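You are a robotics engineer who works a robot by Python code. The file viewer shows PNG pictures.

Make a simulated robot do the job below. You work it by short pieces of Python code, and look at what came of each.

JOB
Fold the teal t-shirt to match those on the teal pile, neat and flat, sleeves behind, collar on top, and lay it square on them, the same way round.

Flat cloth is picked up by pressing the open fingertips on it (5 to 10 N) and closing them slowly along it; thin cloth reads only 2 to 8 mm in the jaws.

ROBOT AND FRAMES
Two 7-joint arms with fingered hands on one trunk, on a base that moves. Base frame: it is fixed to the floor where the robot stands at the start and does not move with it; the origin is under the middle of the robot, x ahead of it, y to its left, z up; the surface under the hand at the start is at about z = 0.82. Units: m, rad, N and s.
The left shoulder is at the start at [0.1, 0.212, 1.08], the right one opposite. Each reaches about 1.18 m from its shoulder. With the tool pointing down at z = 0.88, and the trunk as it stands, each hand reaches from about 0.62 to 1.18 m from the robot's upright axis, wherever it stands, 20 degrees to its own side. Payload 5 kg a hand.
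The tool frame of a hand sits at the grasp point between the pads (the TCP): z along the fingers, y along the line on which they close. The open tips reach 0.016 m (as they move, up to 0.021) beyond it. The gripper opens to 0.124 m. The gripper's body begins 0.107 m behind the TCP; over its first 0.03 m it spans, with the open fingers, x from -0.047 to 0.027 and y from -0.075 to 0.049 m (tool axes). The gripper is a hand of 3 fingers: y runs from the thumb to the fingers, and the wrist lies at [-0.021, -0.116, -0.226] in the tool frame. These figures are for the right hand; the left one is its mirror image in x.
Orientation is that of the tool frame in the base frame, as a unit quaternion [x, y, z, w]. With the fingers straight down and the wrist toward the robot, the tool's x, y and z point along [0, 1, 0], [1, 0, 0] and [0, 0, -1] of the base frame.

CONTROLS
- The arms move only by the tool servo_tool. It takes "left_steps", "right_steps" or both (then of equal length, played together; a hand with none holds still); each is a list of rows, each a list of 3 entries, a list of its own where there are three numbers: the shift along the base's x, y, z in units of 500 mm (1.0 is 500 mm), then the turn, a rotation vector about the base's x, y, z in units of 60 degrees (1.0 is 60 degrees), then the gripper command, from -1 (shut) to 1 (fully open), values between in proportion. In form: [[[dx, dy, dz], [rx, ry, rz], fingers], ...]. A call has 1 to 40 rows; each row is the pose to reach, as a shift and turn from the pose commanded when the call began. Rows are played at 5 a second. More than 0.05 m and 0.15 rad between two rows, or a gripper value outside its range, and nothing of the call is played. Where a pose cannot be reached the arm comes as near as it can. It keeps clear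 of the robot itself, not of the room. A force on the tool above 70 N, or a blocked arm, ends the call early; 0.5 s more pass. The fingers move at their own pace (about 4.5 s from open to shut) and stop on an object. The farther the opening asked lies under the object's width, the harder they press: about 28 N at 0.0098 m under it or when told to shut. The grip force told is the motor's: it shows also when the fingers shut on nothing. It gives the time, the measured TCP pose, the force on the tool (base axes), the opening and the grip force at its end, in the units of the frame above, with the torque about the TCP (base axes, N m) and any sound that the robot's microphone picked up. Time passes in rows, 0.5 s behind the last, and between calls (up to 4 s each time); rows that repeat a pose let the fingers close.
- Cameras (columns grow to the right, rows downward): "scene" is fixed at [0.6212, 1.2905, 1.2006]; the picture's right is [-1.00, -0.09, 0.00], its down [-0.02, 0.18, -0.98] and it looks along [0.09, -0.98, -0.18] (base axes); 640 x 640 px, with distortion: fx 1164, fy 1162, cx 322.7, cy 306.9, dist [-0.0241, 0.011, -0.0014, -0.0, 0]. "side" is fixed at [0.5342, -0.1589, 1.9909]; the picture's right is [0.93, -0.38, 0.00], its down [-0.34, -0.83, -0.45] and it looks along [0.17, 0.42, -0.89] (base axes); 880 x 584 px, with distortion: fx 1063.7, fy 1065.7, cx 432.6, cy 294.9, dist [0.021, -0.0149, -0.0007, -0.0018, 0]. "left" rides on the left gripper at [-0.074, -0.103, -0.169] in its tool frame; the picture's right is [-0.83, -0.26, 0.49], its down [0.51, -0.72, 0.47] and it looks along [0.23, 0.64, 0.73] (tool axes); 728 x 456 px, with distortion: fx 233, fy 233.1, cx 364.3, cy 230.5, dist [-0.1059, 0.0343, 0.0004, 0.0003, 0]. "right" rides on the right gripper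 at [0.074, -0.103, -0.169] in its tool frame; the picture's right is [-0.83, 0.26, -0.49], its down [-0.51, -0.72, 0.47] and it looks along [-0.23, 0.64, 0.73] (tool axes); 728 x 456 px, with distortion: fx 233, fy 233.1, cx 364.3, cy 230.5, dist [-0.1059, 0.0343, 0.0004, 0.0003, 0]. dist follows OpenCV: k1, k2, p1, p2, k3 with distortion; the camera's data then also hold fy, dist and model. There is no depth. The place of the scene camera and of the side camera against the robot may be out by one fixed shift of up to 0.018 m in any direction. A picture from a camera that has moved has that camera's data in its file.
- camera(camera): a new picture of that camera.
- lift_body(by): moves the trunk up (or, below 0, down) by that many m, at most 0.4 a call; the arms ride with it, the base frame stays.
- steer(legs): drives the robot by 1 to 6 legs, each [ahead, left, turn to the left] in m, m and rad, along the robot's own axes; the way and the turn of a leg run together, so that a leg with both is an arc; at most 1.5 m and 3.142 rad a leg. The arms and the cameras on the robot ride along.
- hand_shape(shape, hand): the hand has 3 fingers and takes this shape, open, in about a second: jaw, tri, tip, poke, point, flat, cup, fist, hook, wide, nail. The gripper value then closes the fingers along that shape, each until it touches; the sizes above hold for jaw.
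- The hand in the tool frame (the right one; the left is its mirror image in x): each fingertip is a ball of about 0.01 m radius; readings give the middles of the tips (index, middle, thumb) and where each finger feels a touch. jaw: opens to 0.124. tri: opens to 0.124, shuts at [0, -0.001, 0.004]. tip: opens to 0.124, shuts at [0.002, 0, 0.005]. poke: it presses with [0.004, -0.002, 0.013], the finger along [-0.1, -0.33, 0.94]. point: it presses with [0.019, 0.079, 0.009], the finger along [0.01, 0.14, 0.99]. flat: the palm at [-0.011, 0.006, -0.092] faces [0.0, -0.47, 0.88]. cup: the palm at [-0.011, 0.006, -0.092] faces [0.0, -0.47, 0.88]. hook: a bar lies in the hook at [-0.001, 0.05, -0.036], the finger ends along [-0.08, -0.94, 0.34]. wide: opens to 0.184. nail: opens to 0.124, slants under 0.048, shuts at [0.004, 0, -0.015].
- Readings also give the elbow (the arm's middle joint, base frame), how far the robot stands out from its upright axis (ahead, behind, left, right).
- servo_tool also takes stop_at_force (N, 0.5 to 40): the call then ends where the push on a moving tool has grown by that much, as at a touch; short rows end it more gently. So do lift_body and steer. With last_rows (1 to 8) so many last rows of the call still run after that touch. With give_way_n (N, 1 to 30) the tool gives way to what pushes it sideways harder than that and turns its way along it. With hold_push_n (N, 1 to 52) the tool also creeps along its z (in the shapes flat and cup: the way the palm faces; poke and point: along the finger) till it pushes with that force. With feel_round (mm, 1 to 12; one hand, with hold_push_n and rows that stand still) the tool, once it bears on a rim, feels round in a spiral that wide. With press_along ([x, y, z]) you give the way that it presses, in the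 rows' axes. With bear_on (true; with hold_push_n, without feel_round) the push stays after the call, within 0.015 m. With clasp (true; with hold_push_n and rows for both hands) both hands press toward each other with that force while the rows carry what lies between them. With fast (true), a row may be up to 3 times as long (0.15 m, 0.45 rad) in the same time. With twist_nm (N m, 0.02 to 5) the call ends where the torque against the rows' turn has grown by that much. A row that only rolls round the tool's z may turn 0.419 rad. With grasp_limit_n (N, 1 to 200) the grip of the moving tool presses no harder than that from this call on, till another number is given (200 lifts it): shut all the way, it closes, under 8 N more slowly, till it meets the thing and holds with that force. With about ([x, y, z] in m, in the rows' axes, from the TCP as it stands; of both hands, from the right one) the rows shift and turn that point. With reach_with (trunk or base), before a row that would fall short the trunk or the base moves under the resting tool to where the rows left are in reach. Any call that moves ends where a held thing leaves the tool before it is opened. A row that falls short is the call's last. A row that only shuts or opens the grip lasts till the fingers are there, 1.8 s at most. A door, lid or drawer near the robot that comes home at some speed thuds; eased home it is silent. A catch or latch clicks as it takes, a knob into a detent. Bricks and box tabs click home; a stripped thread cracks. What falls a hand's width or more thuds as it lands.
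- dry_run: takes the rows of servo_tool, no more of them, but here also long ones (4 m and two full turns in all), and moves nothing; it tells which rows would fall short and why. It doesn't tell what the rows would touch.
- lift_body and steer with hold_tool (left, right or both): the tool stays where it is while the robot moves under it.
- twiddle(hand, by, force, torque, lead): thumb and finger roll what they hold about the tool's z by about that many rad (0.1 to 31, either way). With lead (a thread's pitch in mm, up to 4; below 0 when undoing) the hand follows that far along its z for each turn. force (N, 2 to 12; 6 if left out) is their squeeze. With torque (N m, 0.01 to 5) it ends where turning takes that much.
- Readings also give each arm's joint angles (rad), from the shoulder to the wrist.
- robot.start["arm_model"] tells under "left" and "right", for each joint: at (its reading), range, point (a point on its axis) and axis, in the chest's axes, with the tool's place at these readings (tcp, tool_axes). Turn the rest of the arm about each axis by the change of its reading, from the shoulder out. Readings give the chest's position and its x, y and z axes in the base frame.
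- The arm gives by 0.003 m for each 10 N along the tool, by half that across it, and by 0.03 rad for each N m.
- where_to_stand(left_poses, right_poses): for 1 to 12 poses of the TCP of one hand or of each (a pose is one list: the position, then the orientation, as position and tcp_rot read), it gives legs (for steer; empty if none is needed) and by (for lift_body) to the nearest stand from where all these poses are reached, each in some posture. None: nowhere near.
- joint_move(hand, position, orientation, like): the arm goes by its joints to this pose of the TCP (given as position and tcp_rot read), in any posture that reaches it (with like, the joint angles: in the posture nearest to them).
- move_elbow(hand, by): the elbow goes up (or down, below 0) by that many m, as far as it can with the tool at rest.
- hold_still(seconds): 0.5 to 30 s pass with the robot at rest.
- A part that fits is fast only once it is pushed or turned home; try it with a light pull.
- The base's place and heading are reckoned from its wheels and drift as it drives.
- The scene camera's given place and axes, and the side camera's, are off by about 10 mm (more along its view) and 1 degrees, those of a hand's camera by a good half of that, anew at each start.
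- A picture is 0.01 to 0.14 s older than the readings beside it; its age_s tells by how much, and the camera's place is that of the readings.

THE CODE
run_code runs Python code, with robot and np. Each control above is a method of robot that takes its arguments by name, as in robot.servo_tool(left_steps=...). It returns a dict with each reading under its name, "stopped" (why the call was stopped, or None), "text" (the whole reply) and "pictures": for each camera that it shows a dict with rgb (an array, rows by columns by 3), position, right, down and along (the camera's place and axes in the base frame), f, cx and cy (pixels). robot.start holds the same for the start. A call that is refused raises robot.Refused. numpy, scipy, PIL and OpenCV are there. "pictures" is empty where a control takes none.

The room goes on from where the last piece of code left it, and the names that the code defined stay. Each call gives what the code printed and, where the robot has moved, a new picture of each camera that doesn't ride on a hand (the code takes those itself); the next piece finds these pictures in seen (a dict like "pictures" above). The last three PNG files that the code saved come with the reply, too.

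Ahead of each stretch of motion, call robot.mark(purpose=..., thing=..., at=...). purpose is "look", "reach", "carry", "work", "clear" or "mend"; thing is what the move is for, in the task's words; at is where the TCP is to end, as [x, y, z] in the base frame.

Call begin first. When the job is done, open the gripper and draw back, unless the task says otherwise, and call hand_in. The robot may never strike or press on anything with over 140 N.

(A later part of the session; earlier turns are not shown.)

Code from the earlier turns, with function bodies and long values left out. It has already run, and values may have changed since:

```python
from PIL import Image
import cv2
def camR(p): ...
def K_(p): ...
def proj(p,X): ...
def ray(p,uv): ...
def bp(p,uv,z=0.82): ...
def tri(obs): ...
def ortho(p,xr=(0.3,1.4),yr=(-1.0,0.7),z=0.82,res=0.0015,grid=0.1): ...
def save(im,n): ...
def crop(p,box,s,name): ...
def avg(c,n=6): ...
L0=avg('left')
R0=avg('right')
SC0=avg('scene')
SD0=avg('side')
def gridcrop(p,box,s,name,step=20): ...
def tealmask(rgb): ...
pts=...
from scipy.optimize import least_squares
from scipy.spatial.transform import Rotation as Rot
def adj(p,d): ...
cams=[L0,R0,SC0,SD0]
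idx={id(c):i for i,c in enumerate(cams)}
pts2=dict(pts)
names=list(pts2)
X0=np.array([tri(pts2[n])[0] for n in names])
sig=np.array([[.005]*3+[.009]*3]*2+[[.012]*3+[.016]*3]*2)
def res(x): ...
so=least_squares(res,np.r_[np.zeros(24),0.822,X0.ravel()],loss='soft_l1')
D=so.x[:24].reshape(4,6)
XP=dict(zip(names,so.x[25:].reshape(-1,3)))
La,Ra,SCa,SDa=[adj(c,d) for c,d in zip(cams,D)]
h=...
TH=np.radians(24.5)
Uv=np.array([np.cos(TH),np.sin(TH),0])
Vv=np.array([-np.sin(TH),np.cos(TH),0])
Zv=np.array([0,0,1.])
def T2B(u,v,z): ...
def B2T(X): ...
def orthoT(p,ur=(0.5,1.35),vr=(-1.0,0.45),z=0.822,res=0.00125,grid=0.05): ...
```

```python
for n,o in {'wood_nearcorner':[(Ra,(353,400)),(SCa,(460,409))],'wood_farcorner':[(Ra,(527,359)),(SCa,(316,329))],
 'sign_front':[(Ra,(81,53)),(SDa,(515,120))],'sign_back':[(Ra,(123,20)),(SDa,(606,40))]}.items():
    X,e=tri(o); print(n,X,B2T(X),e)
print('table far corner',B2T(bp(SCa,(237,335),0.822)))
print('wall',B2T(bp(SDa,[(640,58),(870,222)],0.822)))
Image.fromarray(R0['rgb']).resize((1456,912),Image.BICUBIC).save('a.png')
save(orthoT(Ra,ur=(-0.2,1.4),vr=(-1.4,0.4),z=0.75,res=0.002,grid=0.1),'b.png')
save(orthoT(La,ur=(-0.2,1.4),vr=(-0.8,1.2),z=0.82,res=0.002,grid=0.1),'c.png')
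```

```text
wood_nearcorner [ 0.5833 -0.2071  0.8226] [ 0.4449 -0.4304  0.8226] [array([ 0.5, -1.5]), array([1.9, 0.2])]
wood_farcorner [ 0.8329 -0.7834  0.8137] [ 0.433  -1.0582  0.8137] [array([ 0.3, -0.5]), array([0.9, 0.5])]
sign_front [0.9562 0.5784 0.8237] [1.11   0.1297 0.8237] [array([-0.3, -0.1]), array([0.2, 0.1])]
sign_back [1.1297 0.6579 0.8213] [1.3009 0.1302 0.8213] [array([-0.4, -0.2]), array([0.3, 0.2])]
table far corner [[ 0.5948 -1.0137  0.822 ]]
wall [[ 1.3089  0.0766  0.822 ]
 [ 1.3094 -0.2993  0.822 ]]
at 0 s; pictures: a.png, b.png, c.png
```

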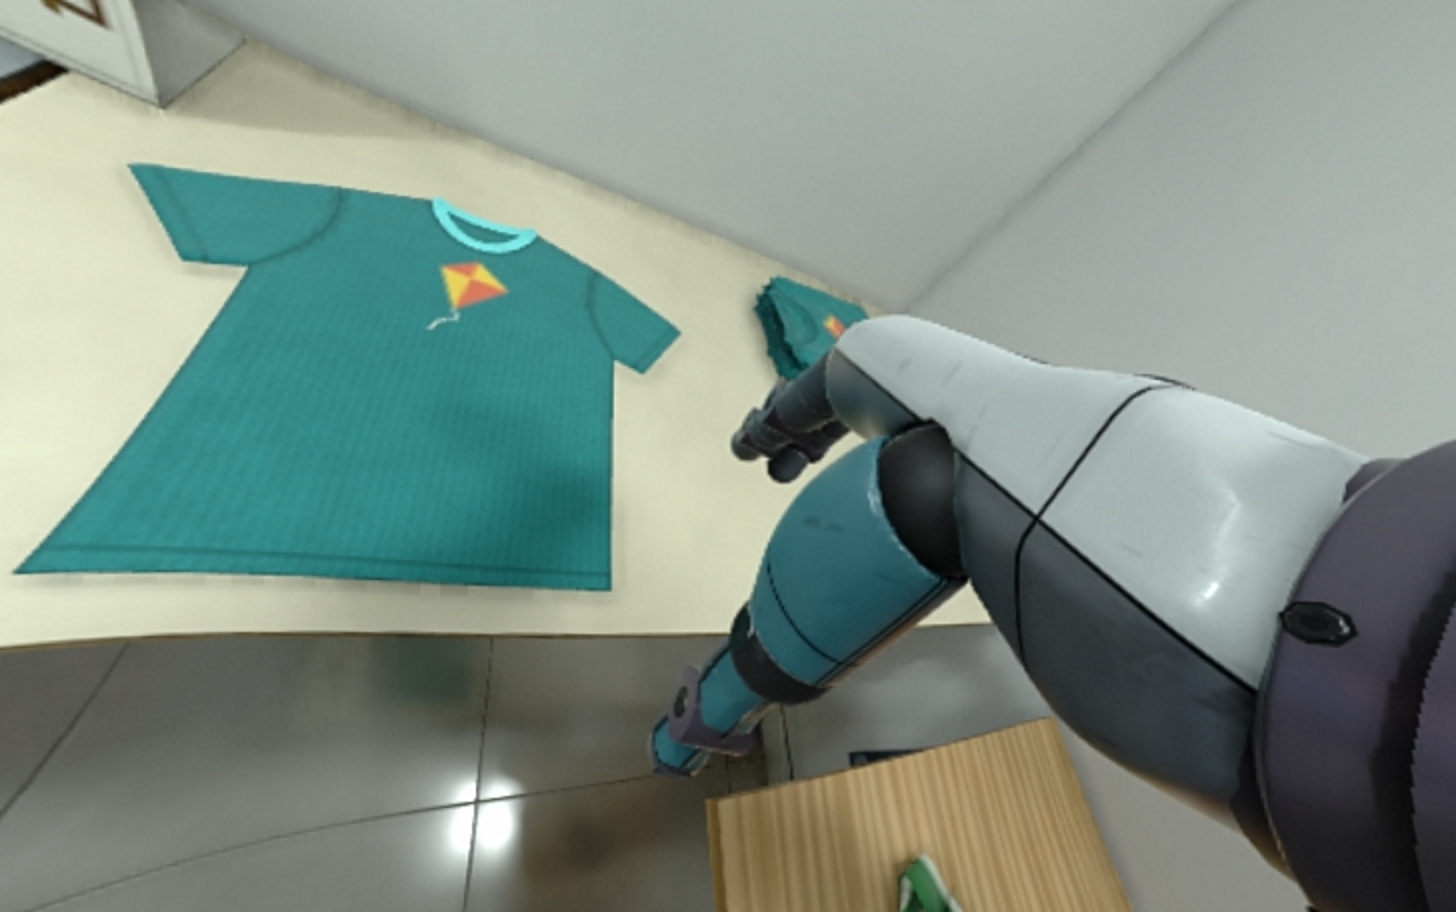

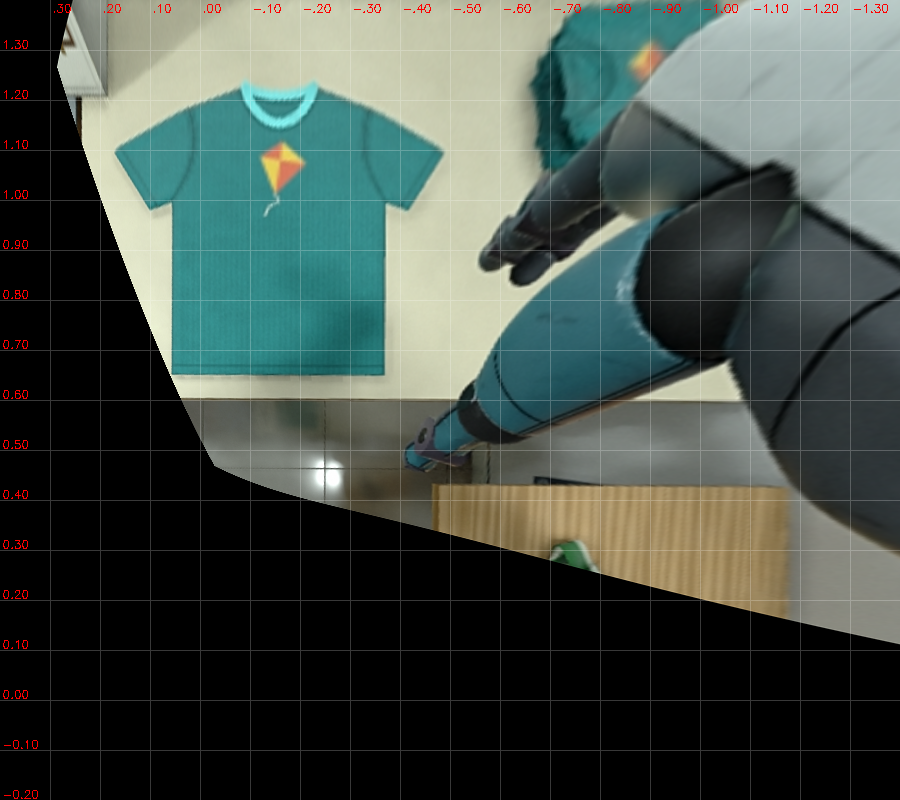

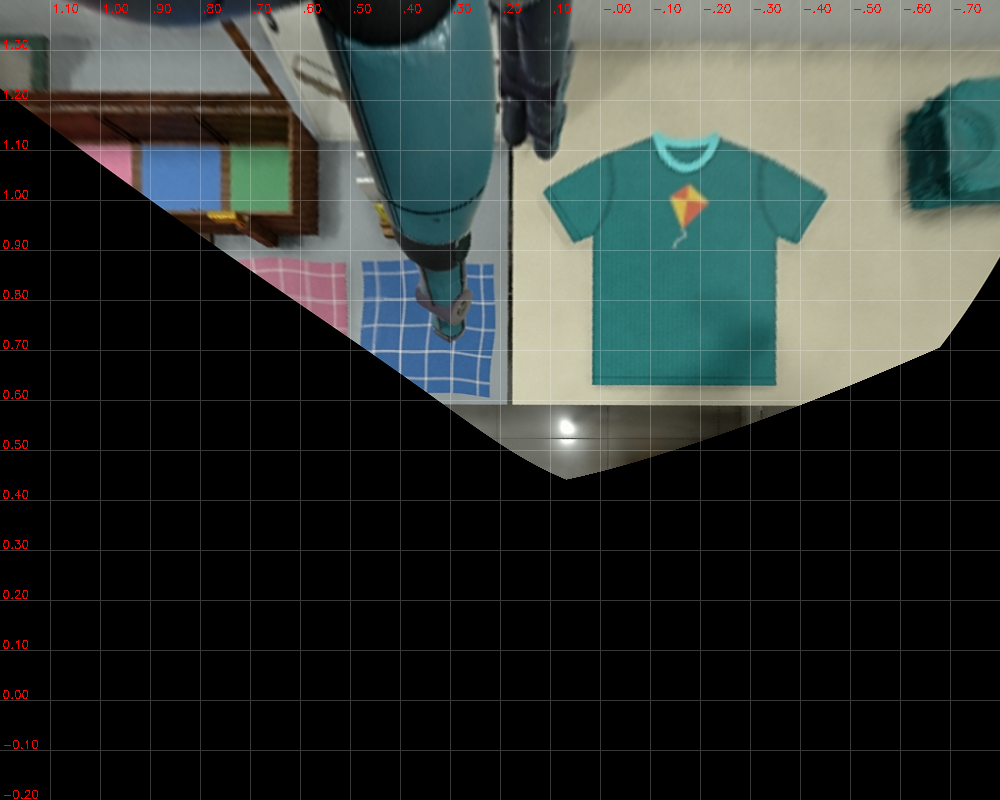

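```python
from scipy.spatial.transform import Slerp
ST=dict(robot.start)
def upd(r):
    global ST
    ST=dict(ST); ST.update({k:v for k,v in r.items() if k!='pictures'}); return r
def cur(h): return np.array(ST[h+'_position'],float), Rot.from_quat(ST[h+'_tcp_rot'])
def ori(yaw,tilt=0,roll=0):
    # yaw: heading of tool y in the table frame (deg, 0=+u, 90=+v); tilt>0 leans the hand to its thumb side; roll about the horizontal tool-y heading
    a=TH+np.radians(yaw); y=np.array([np.cos(a),np.sin(a),0]); z=np.array([0,0,-1.]); x=np.cross(y,z)
    R0_=Rot.from_matrix(np.stack([x,y,z],1))
    return Rot.from_rotvec(y*np.radians(roll))*Rot.from_rotvec(-x*np.radians(tilt))*R0_
def TP(u,v,z): return T2B(np.float64(u),np.float64(v),np.float64(z))
print(B2T(ori(0,30).apply([-0.021,-0.116,-0.226])))
def g_of(w): return float(np.clip(w/0.124*2-1,-1,1))
def rows_of(h,poses):
    p0,r0=cur(h)
    return [[((p-p0)/0.5).tolist(),((r*r0.inv()).as_rotvec()/np.radians(60)).tolist(),float(g)] for p,r,g in poses]
AM=robot.start['arm_model']
def fk(h,q):
    m=AM[h]; R=np.eye(3); t=np.zeros(3); pts=[]
    for i in range(7):
        p=np.array(m['point'][i]); a=np.array(m['axis'][i]); a=a/np.linalg.norm(a)
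        pts.append(R@p+t)
        Ri=Rot.from_rotvec(a*(q[i]-m['at'][i])).as_matrix()
        t=R@(p-Ri@p)+t; R=R@Ri
    return R@np.array(m['tcp'])+t, R@np.array(m['tool_axes']).T, np.array(pts)
CP=np.array(ST['chest position']); CA=np.array(ST['chest axes']).T
for h in ('left','right'):
    p,R,pt=fk(h,AM[h]['at']); print(CA@p+CP, cur(h)[0]); print((CA@pt.T).T+CP)
def to_virtual(p,r,stand):
    u0,v0,psi=stand; Rz=Rot.from_euler('z',TH+np.radians(psi)); o=TP(u0,v0,0)
    return Rz.inv().apply(p-o), Rz.inv()*r
def dry(Lp,Rp,stand=None):
    kw={}
    for h,ps in (('left',Lp),('right',Rp)):
        if ps is None: continue
        if stand is not None: ps=[(*to_virtual(p,r,stand),g) for p,r,g in ps]
        kw[h+'_steps']=rows_of(h,ps)
    return robot.dry_run(**kw)['text']
def seq(u,yaw,sg):
    return [(TP(u,-0.064,0.90),ori(yaw),0),(TP(u,-0.064,0.84),ori(yaw),0),(TP(u,0.02,1.03),ori(yaw),-1),(TP(u,0.12,1.23),ori(yaw),-1),(TP(u,-0.08,1.04),ori(yaw,sg*15),-1),(TP(u,-0.28,0.84),ori(yaw,sg*35),-1)]
for stand in [(0,0,-24.5),(0.10,-0.04,-24.5),(0.12,-0.05,-35)]:
    print(stand, dry(seq(1.075,-90,-1),seq(0.648,90,1),stand))
```

```text
[-0.2135 -0.021   0.1377]
[0.5871 0.4526 1.1314] [0.5873 0.4526 1.1313]
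[[0.1004 0.1278 1.0798]
 [0.1004 0.2116 1.0798]
 [0.1231 0.353  1.0696]
 [0.2026 0.6803 1.0702]
 [0.3001 0.634  1.1682]
 [0.4696 0.4724 1.3562]
 [0.5029 0.4727 1.3125]]
[ 0.6509 -0.0553  1.0914] [ 0.6509 -0.0553  1.0912]
[[ 0.1004 -0.1281  1.0798]
 [ 0.1004 -0.2118  1.0798]
 [ 0.2025 -0.3063  1.1146]
 [ 0.4609 -0.5004  1.2098]
 [ 0.5063 -0.3691  1.2541]
 [ 0.5346 -0.0768  1.3167]
 [ 0.5678 -0.0768  1.2728]]
(0, 0, -24.5) left hand would fall short: row 3, 4, 5, 6 (row 3: the arm is stretched; short by 0.072 m and 0.0 rad; no clear posture reaches the last pose from here; it does with the base 0.2 m ahead and 0.0 to the left; with reach_with the robot looks for a place from which the rows are in reach)
right hand would fall short: row 4, 5 (row 4: the arm would meet the other arm; short by 0.217 m and 0.0 rad; another posture of the arm reaches the last pose; with reach_with the robot looks for a place from which the rows are in reach)
left fingertips at the last pose, as now bent (base frame): [[1.109, 0.136, 0.796], [1.132, 0.147, 0.795], [1.069, 0.246, 0.88]]
right fingertips at the last pose, as now bent (base frame): [[0.673, 0.065, 0.878], [0.695, 0.077, 0.877], [0.73, -0.039, 0.797]]
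(0.1, -0.04, -24.5) left hand would fall short: row 4 (row 4: the arm would meet the other arm; short by 0.013 m and 0.0 rad; another posture of the arm reaches the last pose; with reach_with the robot looks for a place from which the rows are in reach)
right hand would fall short: row 4 (row 4: the arm would meet the other arm; short by 0.013 m and 0.0 rad; another posture of the arm reaches the last pose; with reach_with the robot looks for a place from which the rows are in reach)
left fingertips at the last pose, as now bent (base frame): [[1.002, 0.131, 0.796], [1.025, 0.142, 0.795], [0.962, 0.241, 0.88]]
right fingertips at the last pose, as now bent (base frame): [[0.565, 0.06, 0.878], [0.587, 0.072, 0.877], [0.622, -0.044, 0.797]]
(0.12, -0.05, -35) every row is in reach
left fingertips at the last pose, as now bent (base frame): [[0.939, 0.309, 0.796], [0.959, 0.323, 0.795], [0.88, 0.409, 0.88]]
right fingertips at the last pose, as now bent (base frame): [[0.522, 0.159, 0.878], [0.542, 0.174, 0.877], [0.598, 0.067, 0.797]]
at 0 s; pictures: scene, side
```

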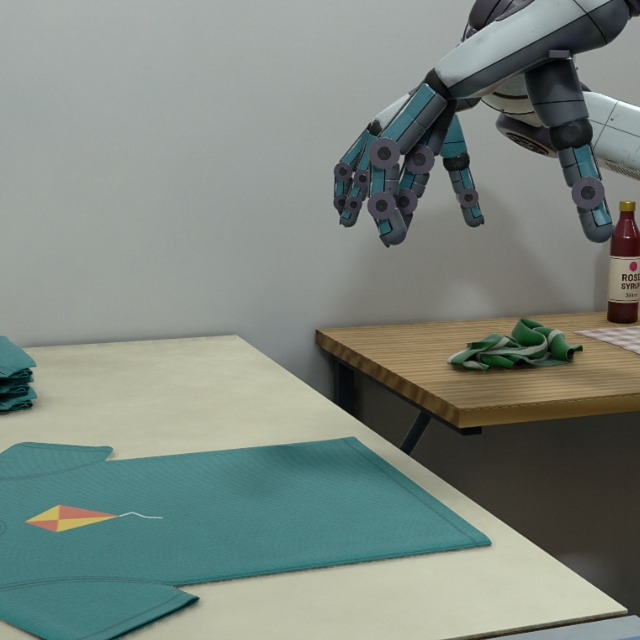

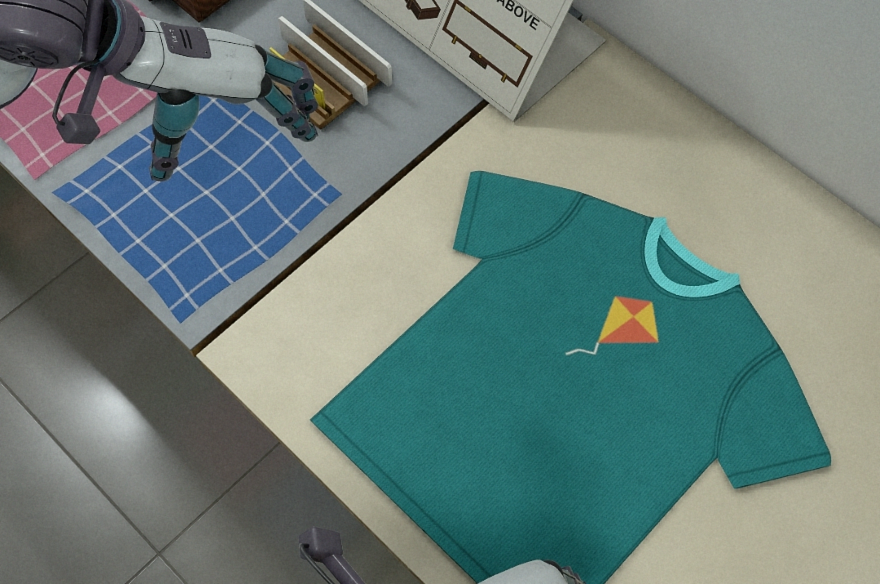

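```python
def dryS(*a,**k): return ' | '.join(l for l in dry(*a,**k).split('\n') if 'fingertips' not in l)
def seq1(u,yaw,sg):
    return [(TP(u,-0.064,0.90),ori(yaw),0),(TP(u,-0.064,0.84),ori(yaw),0),(TP(u,0.03,1.03),ori(yaw),-1),(TP(u,0.14,1.24),ori(yaw),-1),(TP(u,-0.08,1.04),ori(yaw,sg*15),-1),(TP(u,-0.29,0.84),ori(yaw,sg*35),-1),(TP(u,-0.33,0.90),ori(yaw,sg*35),-1)]
L2=[(TP(1.03,0.08,0.9),ori(-90),0),(TP(1.03,0.08,0.84),ori(-90),0),(TP(1.03,-0.08,0.97),ori(-90),0),(TP(1.03,-0.26,0.85),ori(-90,-30),0)]
R2=[(TP(0.648,0.0,0.9),ori(90),0),(TP(0.648,0.0,0.84),ori(90),0),(TP(0.648,-0.08,0.9),ori(90),0),(TP(0.648,-0.16,0.85),ori(90,30),0)]
for stand in [(0.12,-0.03,-35),(0.13,0.0,-40),(0.12,0.03,-45),(0.15,0.03,-40),(0.10,-0.02,-40)]:
    print(stand, dryS(seq1(1.075,-90,-1)+L2,seq1(0.648,90,1)+R2,stand))
print('bottle',B2T(bp(SCa,(622,322),0.82)))
```

```text
(0.12, -0.03, -35) every row is in reach
(0.13, 0.0, -40) every row is in reach
(0.12, 0.03, -45) every row is in reach
(0.15, 0.03, -40) every row is in reach
(0.1, -0.02, -40) left hand would fall short: row 4 (row 4: the arm would meet the other arm; short by 0.016 m and 0.0 rad; another posture of the arm reaches the last pose; with reach_with the robot looks for a place from which the rows are in reach)
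bottle [[-0.1207 -0.9201  0.82  ]]
at 0 s; pictures: scene, side
```

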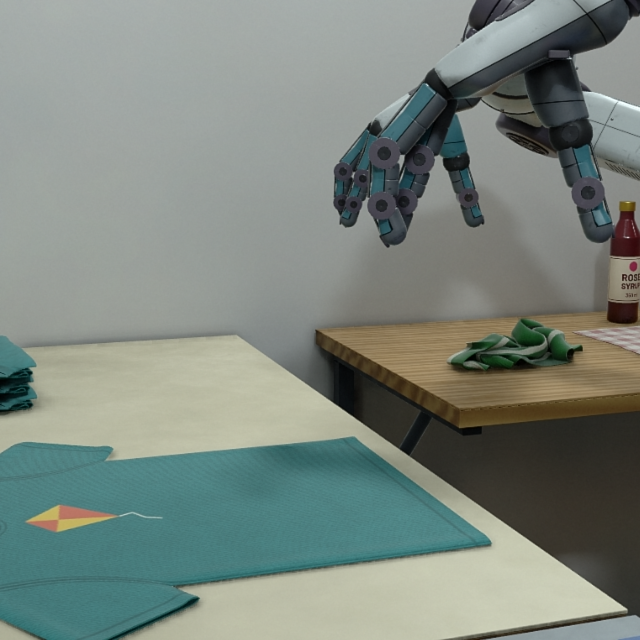

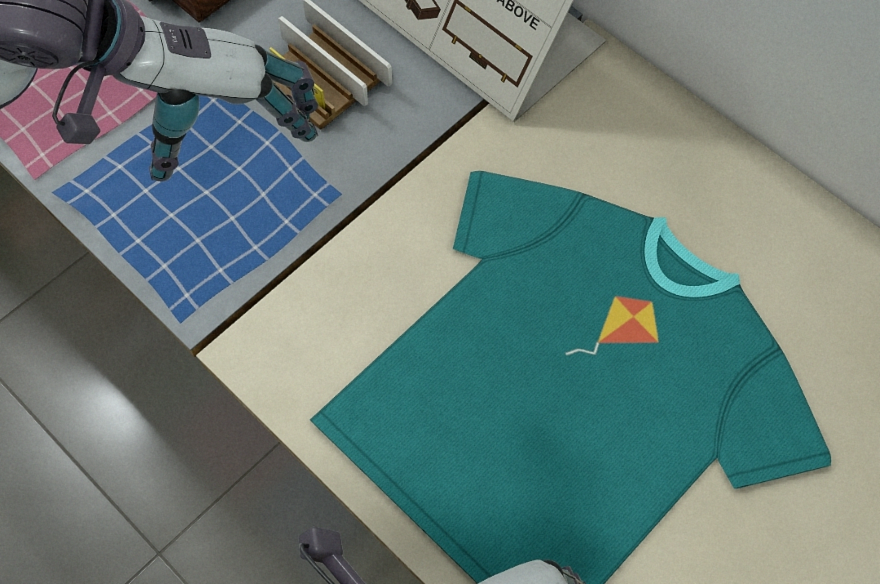

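```python
def leg_to(stand):
    x,y,hd=ST['robot x, y, heading']; o=TP(stand[0],stand[1],0); th=TH+np.radians(stand[2])-hd
    d=Rot.from_euler('z',-hd).apply(o-np.array([x,y,0]))[:2]
    if abs(th)>1e-4:
        Vm=np.array([[np.sin(th),-(1-np.cos(th))],[1-np.cos(th),np.sin(th)]])/th; d=np.linalg.solve(Vm,d)
    return [float(d[0]),float(d[1]),float(th)]
def show(r=None):
    if r is not None and r.get('stopped'): print('STOPPED',r['stopped'])
    for h in ('left','right'):
        print(h,'T',B2T(np.array(ST[h+'_position'])),'F',np.round(B2T(np.array(ST[h+'_force'],float)),1),'w',ST[h+'_gripper_width'],'gf',ST[h+'_gripper_force'],'elbow',B2T(np.array(ST[h+'_elbow'])))
leg=leg_to((0.14,0.02,-40)); print(leg)
robot.mark(purpose='reach',thing='teal t-shirt',at=TP(1.075,-0.064,0.85).tolist())
r=upd(robot.steer(legs=[leg])); print(r['text']); show(r)
L1=avg('left',4); R1=avg('right',4)
Image.fromarray(L1['rgb']).resize((1456,912),Image.BICUBIC).save('a.png'); Image.fromarray(R1['rgb']).resize((1456,912),Image.BICUBIC).save('b.png')
```

```text
[0.10671323456454544, 0.09434943016658845, -0.27052603405912107]
clock: 1.9
left_position: [0.8051, 0.358, 1.1305]
left_tcp_rot: [0.795, 0.607, 0.004, 0.001]
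left_force: [0.4, -0.1, 0.0]
left_torque: [0.02, 0.06, 0.0]
left_gripper_width: 0.1238
left_gripper_force: 0.0
left_shape: jaw
left_fingertips: [[-0.009, 0.0708, 0.0051], [0.0164, 0.0724, 0.0043], [-0.0001, -0.0721, 0.0022]]
left_joint angles: [1.787, 1.396, -0.41, 2.077, 1.475, -1.728, 0.574]
left_elbow: [0.4939, 0.6802, 1.07]
right_position: [0.731, -0.1485, 1.0904]
right_tcp_rot: [0.796, 0.605, 0.0, 0.0]
right_force: [-0.1, 0.2, 0.1]
right_torque: [-0.05, -0.01, -0.01]
right_gripper_width: 0.1237
right_gripper_force: 0.0
right_shape: jaw
right_fingertips: [[0.0086, 0.0711, 0.0043], [-0.0164, 0.0713, 0.005], [0.0002, -0.0716, 0.0019]]
right_joint angles: [2.534, 0.719, -1.374, 2.122, 1.358, -1.681, 1.368]
right_elbow: [0.429, -0.5269, 1.2099]
trunk travel left (down, up): [-0.268, 0.295]
robot x, y, heading: [0.1174, 0.0785, -0.269]
stands out: [0.75, 0.3, 0.77, 0.58]
chest position: [0.1997, 0.0559, 1.0914]
chest axes: [[0.7744, -0.2143, -0.5953], [0.2665, 0.9638, -0.0003], [0.5738, -0.1584, 0.8035]]
left T [ 0.8811 -0.0081  1.1305] F [ 0.3 -0.3  0. ] w 0.1238 gf 0.0 elbow [0.7315 0.4141 1.07  ]
right T [ 0.6036 -0.4383  1.0904] F [-0.   0.2  0.1] w 0.1237 gf 0.0 elbow [ 0.1719 -0.6574  1.2099]
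at 2 s; pictures: scene, side, a.png, b.png
```

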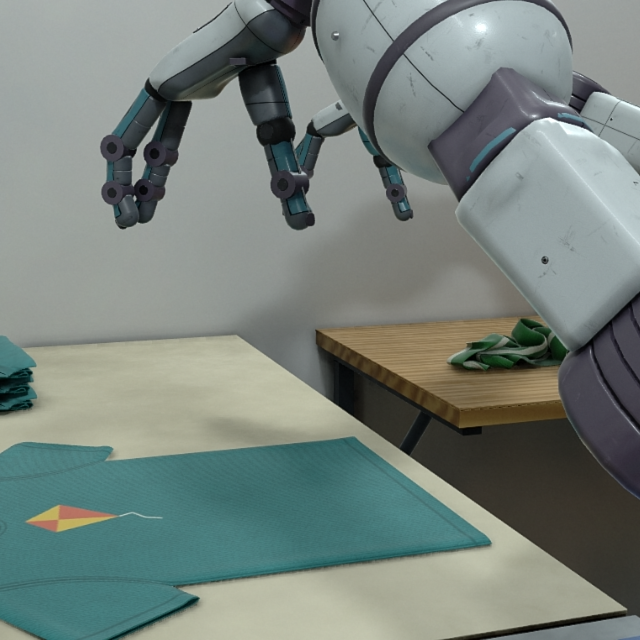

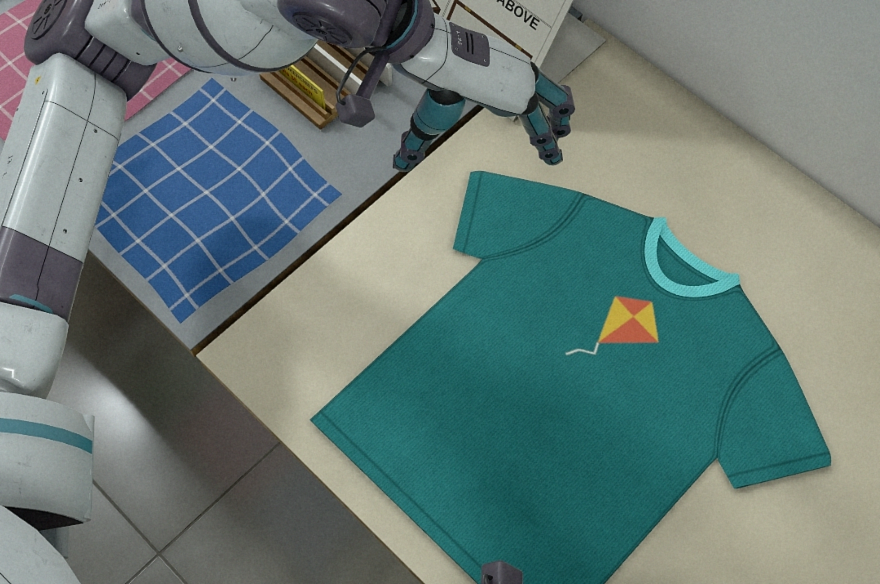

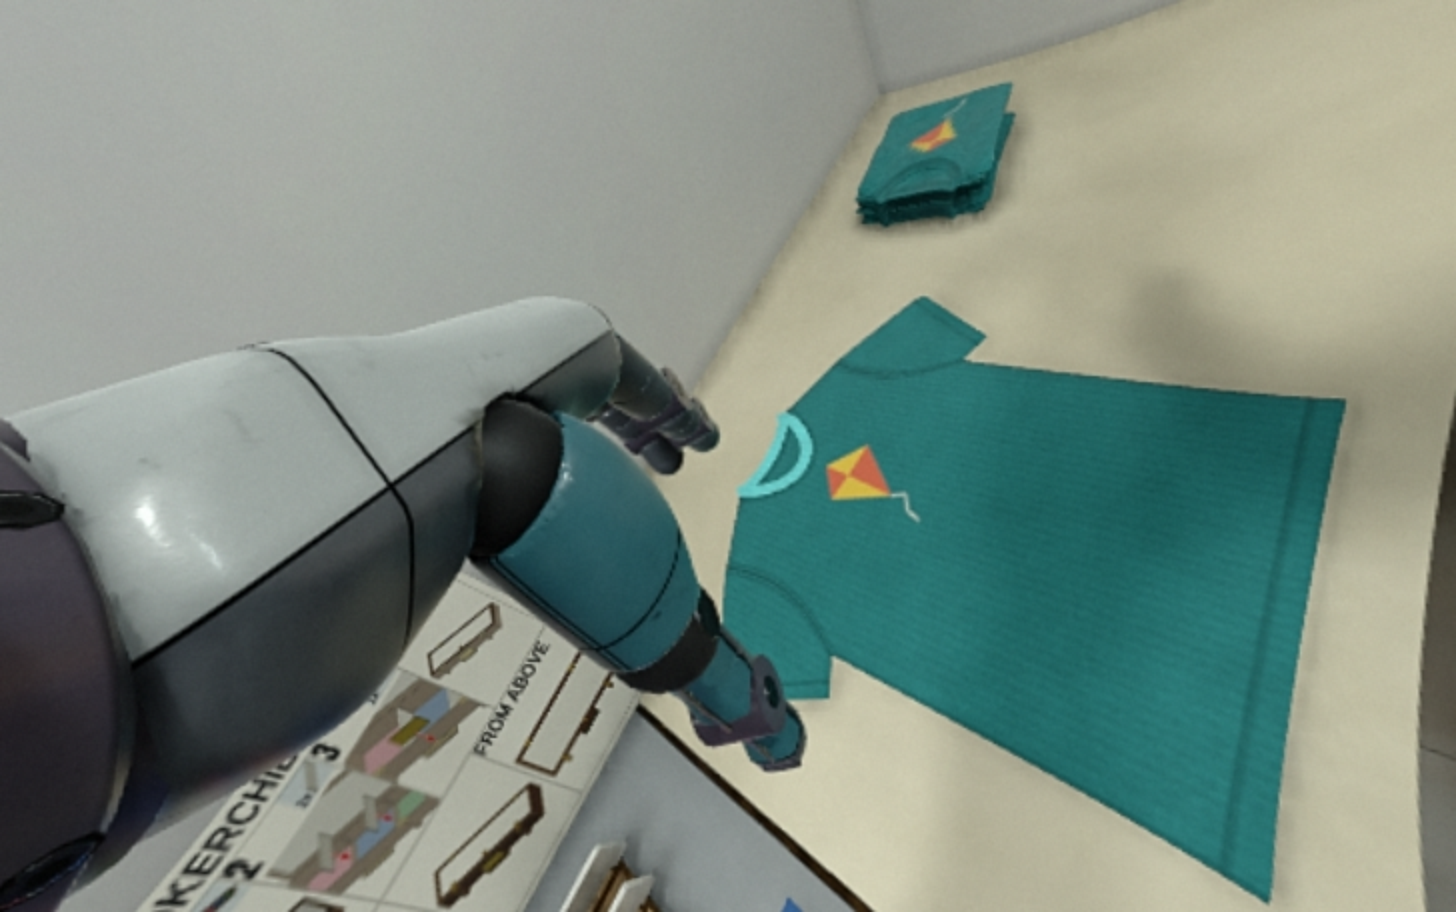

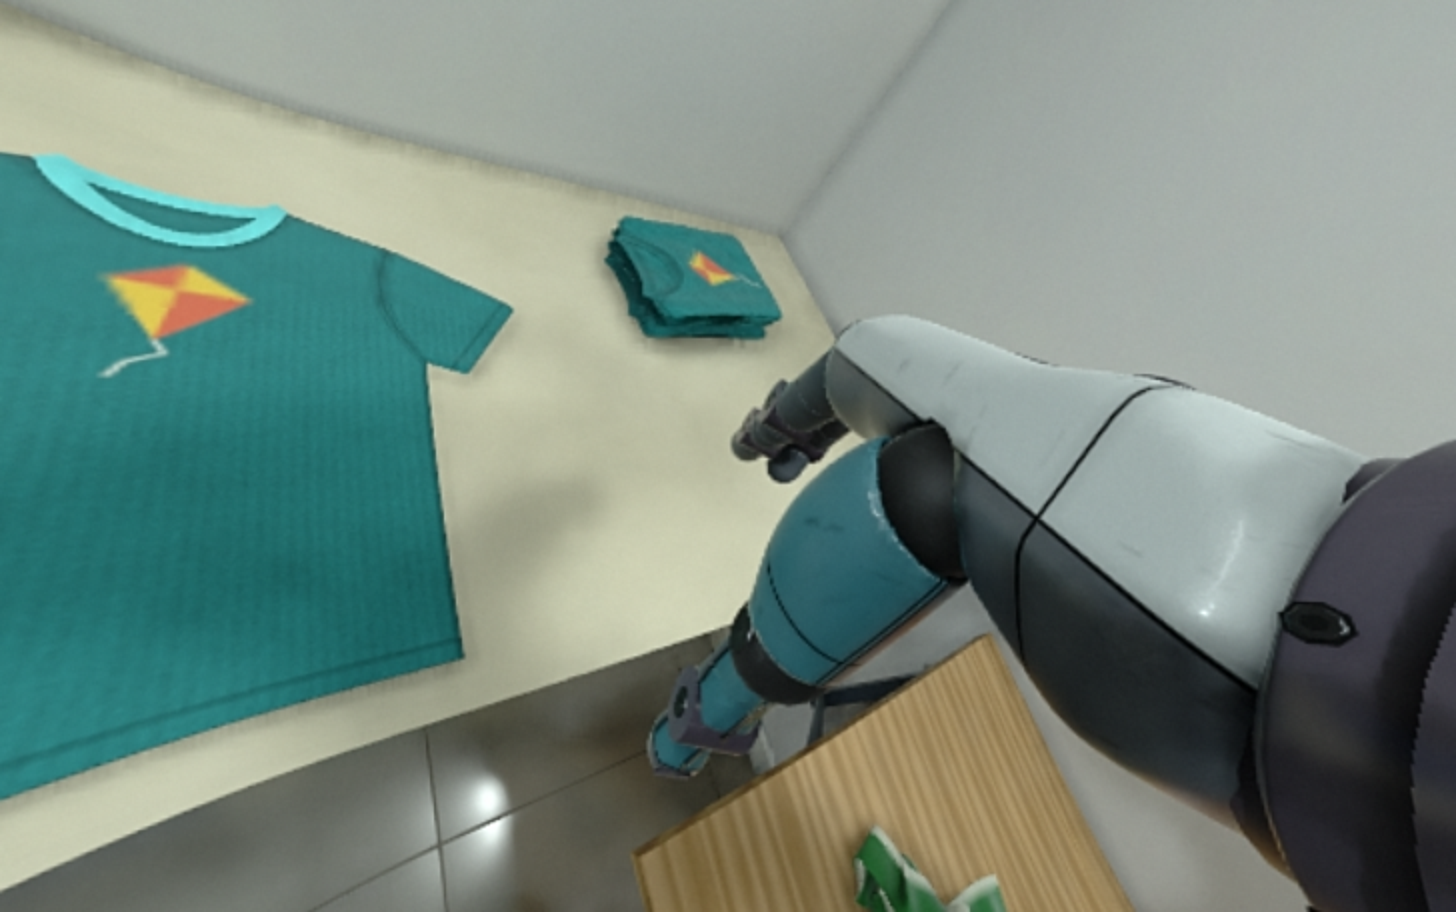

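```python
CC={}
for h,p,d in (('left',L0,D[0]),('right',R0,D[1])):
    Rc=camR(p); CC[h]=np.r_[Rc@d[:3],Rc@d[3:]]
def hadj(p,h):
    Rc=camR(p); c=CC[h]; return adj(p,np.r_[Rc.T@c[:3],Rc.T@c[3:]])
L1a,R1a=hadj(L1,'left'),hadj(R1,'right')
gridcrop(L1,(420,30,520,125),9,'a.png',10); gridcrop(R1,(295,100,400,180),10,'b.png',10)
a=orthoT(L1a,ur=(0.55,1.3),vr=(-0.5,0.2),z=0.825,res=0.001); b=orthoT(R1a,ur=(0.55,1.3),vr=(-0.5,0.2),z=0.825,res=0.001)
save(np.hstack([a,b]),'c.png')
```

```text
at 2 s; pictures: a.png, b.png, c.png
```

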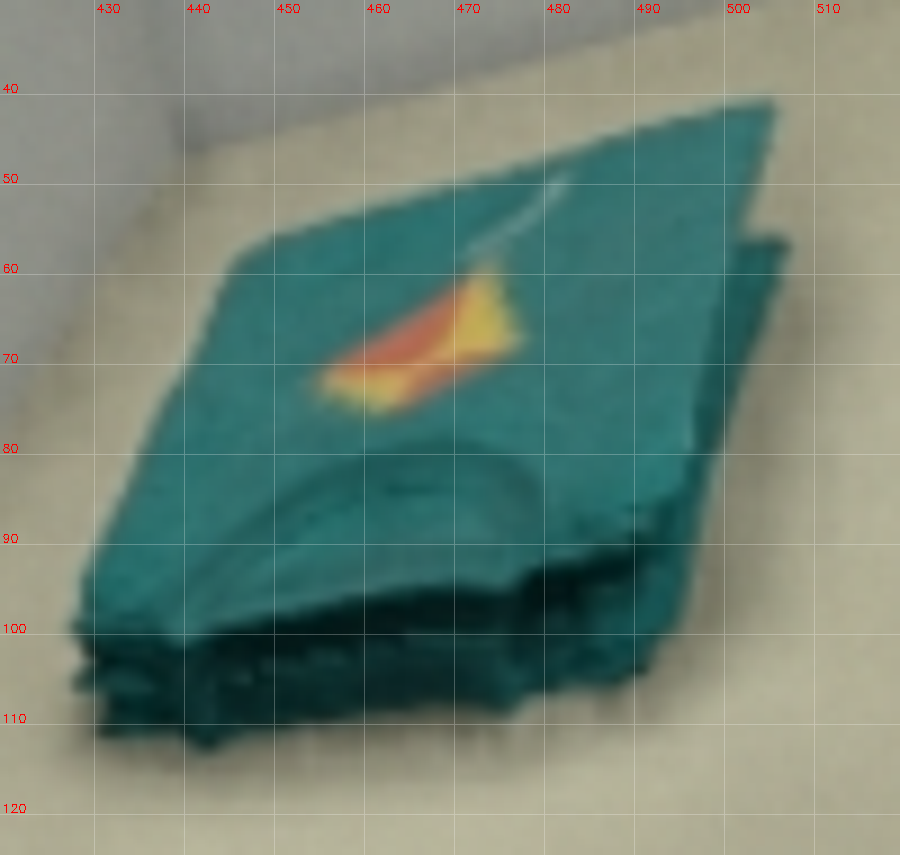

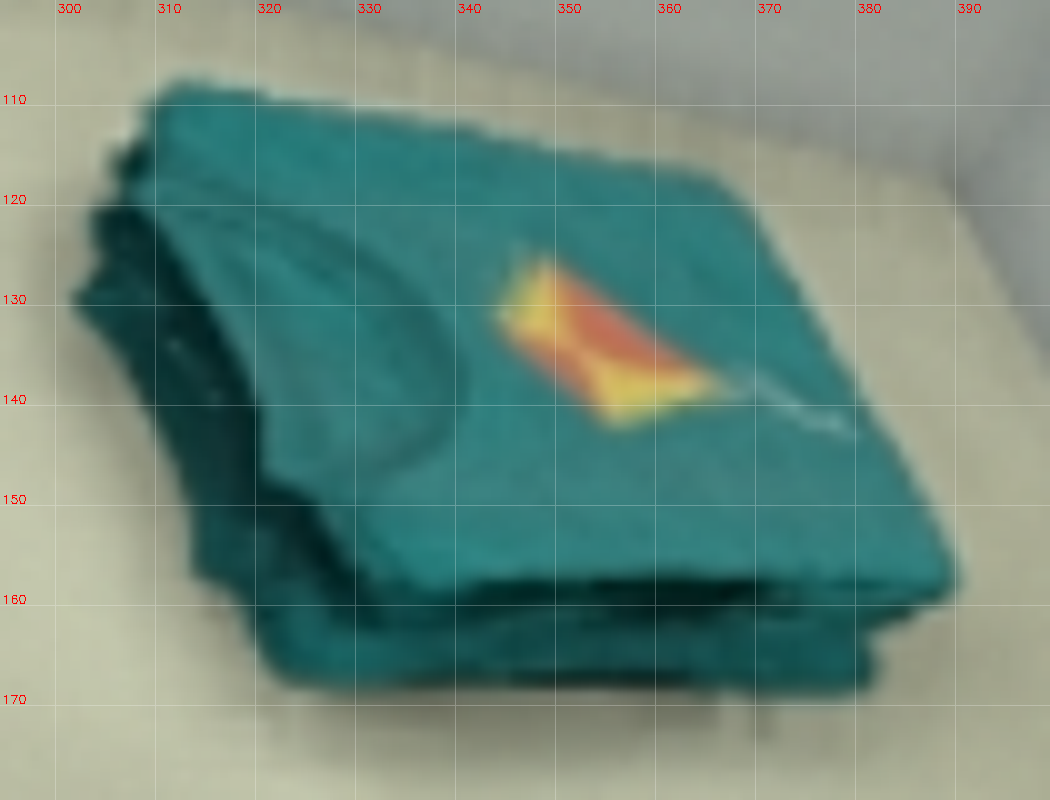

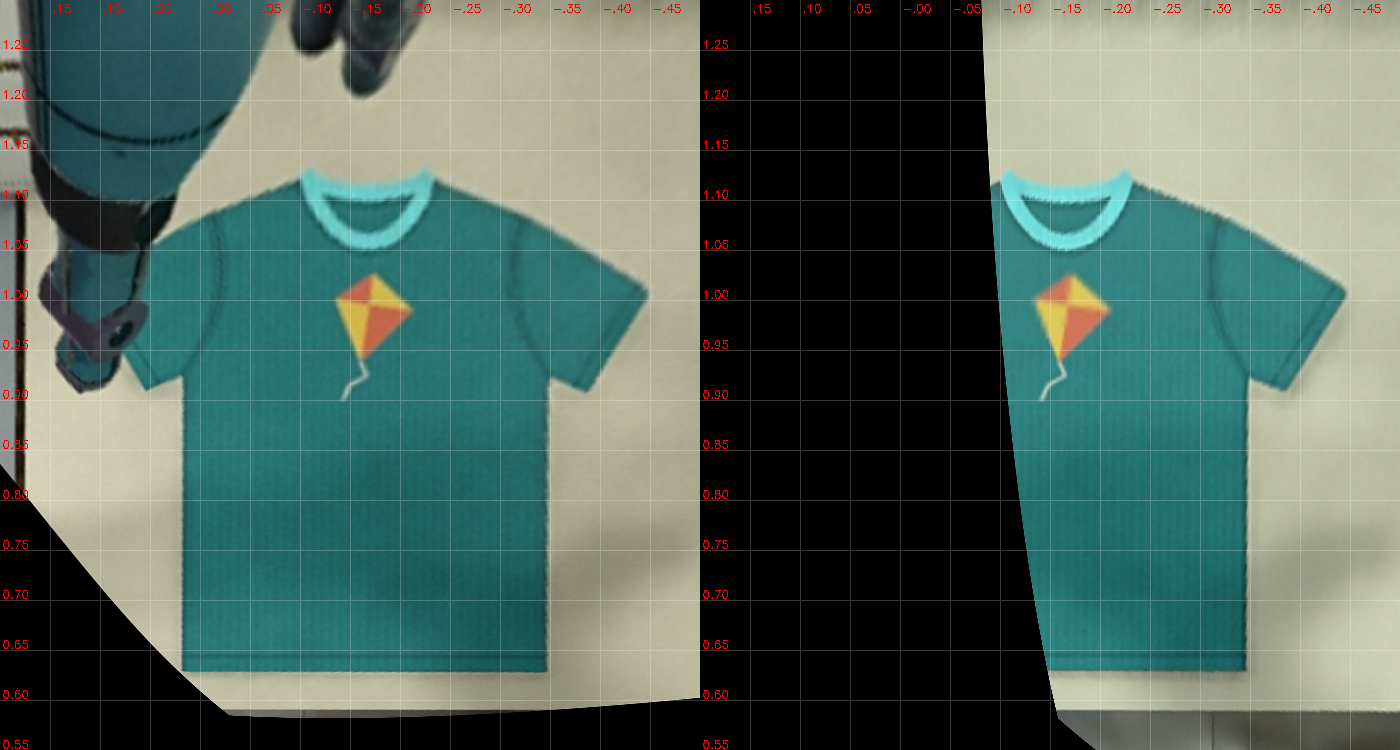

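```python
for n,o in {'kite_top':[(L1a,(462.5,76)),(R1a,(343.5,131.5)),(La,(515,22.3)),(Ra,(411.5,160.5))],
 'kite_bot':[(L1a,(473.5,58)),(R1a,(366.5,138)),(La,(534.5,3.5))],
 'kite_near':[(L1a,(478,68)),(R1a,(355.5,142.5)),(La,(533.5,13.5))],
 'fold_near':[(L1a,(505.8,40.8)),(R1a,(390.5,157.5))],
 'fold_far':[(L1a,(446,57.5)),(R1a,(366.5,117))],
 'neck_far':[(L1a,(440,101)),(R1a,(307.5,119))],
 'neck_near':[(L1a,(476,95)),(R1a,(320.5,147.5))]}.items():
    X,e=tri(o); print(n,B2T(X),[x.tolist() for x in e])
a=orthoT(L1a,ur=(0.88,1.25),vr=(-0.92,-0.48),z=0.885,res=0.0007); b=orthoT(R1a,ur=(0.88,1.25),vr=(-0.92,-0.48),z=0.885,res=0.0007)
save(np.hstack([a,b]),'c.png')
```

```text
kite_top [ 1.075  -0.6891  0.8818] [[-0.2, -0.5], [0.0, -0.1], [-0.0, -0.4], [-0.6, 0.6]]
kite_bot [ 1.0665 -0.7715  0.8807] [[0.4, 0.8], [0.3, -0.1], [-0.3, -0.6]]
kite_near [ 1.0381 -0.7183  0.8793] [[-0.1, 0.0], [0.0, -0.1], [0.2, -0.0]]
fold_near [ 0.9918 -0.8314  0.8816] [[-0.1, -0.3], [-0.1, 0.2]]
fold_far [ 1.1771 -0.8185  0.8808] [[-0.1, -0.1], [-0.0, 0.1]]
neck_far [ 1.1115 -0.5892  0.8731] [[-0.0, -0.0], [0.0, 0.0]]
neck_near [ 1.0077 -0.6002  0.8709] [[0.2, 0.3], [0.2, -0.4]]
at 2 s; pictures: c.png
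```

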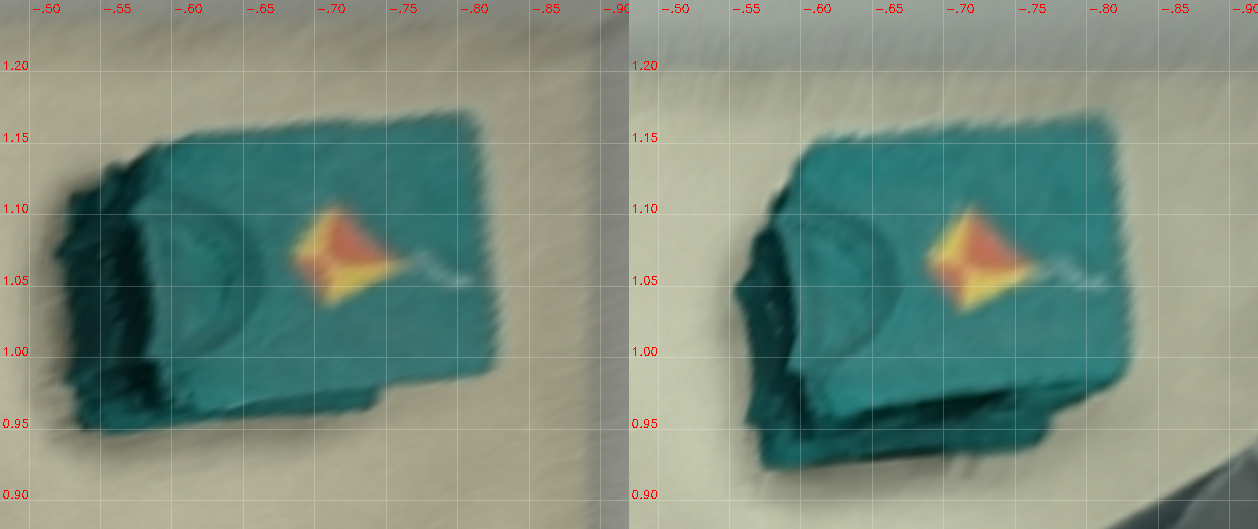

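```python
from scipy.interpolate import PchipInterpolator
GR={'left':1.0,'right':1.0}
def curve(h,wps,n,ease=True):
    # wps: list of (t in 0..1, pos, rot, grip); starts from the current pose
    p0,r0=cur(h); ts=[0]+[w[0] for w in wps]
    Ps=PchipInterpolator(ts,np.array([p0]+[w[1] for w in wps])); Rs=Slerp(ts,Rot.concatenate([r0]+[w[2] for w in wps])); Gs=[GR[h]]+[w[3] for w in wps]
    s=np.arange(1,n+1)/n
    if ease:
        a=0.15; f=np.where(s<a,s*s/(2*a),np.where(s>1-a,1-a-(1-s)**2/(2*a),s-a/2))/(1-a); s=np.clip(f,0,1)
    return [(Ps(t),Rs(t),np.interp(t,ts,Gs)) for t in s]
def okrows(h,ps,ms,mr):
    p,r=cur(h)
    for q,s,g in ps:
        if np.linalg.norm(q-p)>ms or (s*r.inv()).magnitude()>mr: return False
        p,r=q,s
    return True
def plan(Lw,Rw,ms=0.045,mr=0.14,nmin=2,ease=True):
    for n in range(nmin,41):
        out={h:curve(h,w,n,ease) for h,w in (('left',Lw),('right',Rw)) if w}
        if all(okrows(h,ps,ms,mr) for h,ps in out.items()): return out
    raise ValueError('too long')
def play(out,check=True,**kw):
    k={h+'_steps':rows_of(h,ps) for h,ps in out.items()}
    if check:
        t=robot.dry_run(**k)['text']
        if 'every row is in reach' not in t: print('NOT PLAYED',t); return None
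    r=upd(robot.servo_tool(**k,**kw))
    for h,ps in out.items(): GR[h]=ps[-1][2]
    show(r); return r
def go(Lw,Rw,ms=0.045,mr=0.14,nmin=2,ease=True,check=True,**kw):
    out=plan(Lw,Rw,ms,mr,nmin,ease); print('rows',len(next(iter(out.values()))))
    return play(out,check,**kw)
def hands(n=3,name='h.png'):
    l=hadj(avg('left',n),'left'); r=hadj(avg('right',n),'right')
    Image.fromarray(np.vstack([l['rgb'],r['rgb']])).resize((1092,1368),Image.BICUBIC).save(name); return l,r
vF=-0.067; g5=g_of(0.05)
robot.mark(purpose='reach',thing='teal t-shirt',at=TP(1.075,vF,0.845).tolist())
r=go([(0.7,TP(1.06,vF,0.93),ori(-84),g5),(1,TP(1.075,vF,0.858),ori(-90),g5)],[(0.75,TP(0.645,vF-0.03,0.93),ori(62),g5),(1,TP(0.648,vF,0.858),ori(90),g5)])
print(r['text'])
Lh,Rh=hands()
```

```text
rows 20
left T [ 1.0745 -0.067   0.8583] F [ 0.2 -0.1  0. ] w 0.0499 gf 0.1 elbow [0.7702 0.3204 0.955 ]
right T [ 0.6478 -0.0664  0.8583] F [-0.3 -0.2  0.1] w 0.0484 gf 0.0 elbow [ 0.4162 -0.5382  1.007 ]
clock: 6.4
left_position: [1.0055, 0.3846, 0.8583]
left_tcp_rot: [0.977, 0.214, -0.002, 0.001]
left_force: [0.2, 0.0, 0.0]
left_torque: [-0.01, 0.03, -0.01]
left_gripper_width: 0.0499
left_gripper_force: 0.1
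left_shape: jaw
left_fingertips: [[-0.0081, 0.0341, 0.0048], [0.0146, 0.0343, 0.0058], [-0.0003, -0.0358, 0.0032]]
left_joint angles: [1.492, 1.114, -0.511, 1.412, 1.649, -1.426, -0.75]
left_elbow: [0.568, 0.611, 0.955]
right_position: [0.617, 0.2082, 0.8583]
right_tcp_rot: [-0.213, 0.977, 0.001, -0.001]
right_force: [-0.2, -0.3, 0.1]
right_torque: [0.04, -0.03, -0.02]
right_gripper_width: 0.0484
right_gripper_force: 0.0
right_shape: jaw
right_fingertips: [[0.0081, 0.0333, 0.0053], [-0.0149, 0.0343, 0.005], [0.0005, -0.0358, 0.004]]
right_joint angles: [2.04, 0.157, -1.405, 1.913, 1.798, -1.201, -0.571]
right_elbow: [0.6019, -0.3171, 1.007]
left joints allow a turn about the tool's z of: [2.269, -3.665]
right joints allow a turn about the tool's z of: [3.142, -2.618]
trunk travel left (down, up): [-0.268, 0.295]
robot x, y, heading: [0.1175, 0.0787, -0.269]
stands out: [0.84, 0.3, 0.76, 0.33]
chest position: [0.1989, 0.0561, 1.0923]
chest axes: [[0.7752, -0.2145, -0.5942], [0.2666, 0.9638, -0.0001], [0.5727, -0.1583, 0.8043]]
at 6 s; pictures: scene, side, h.png
```

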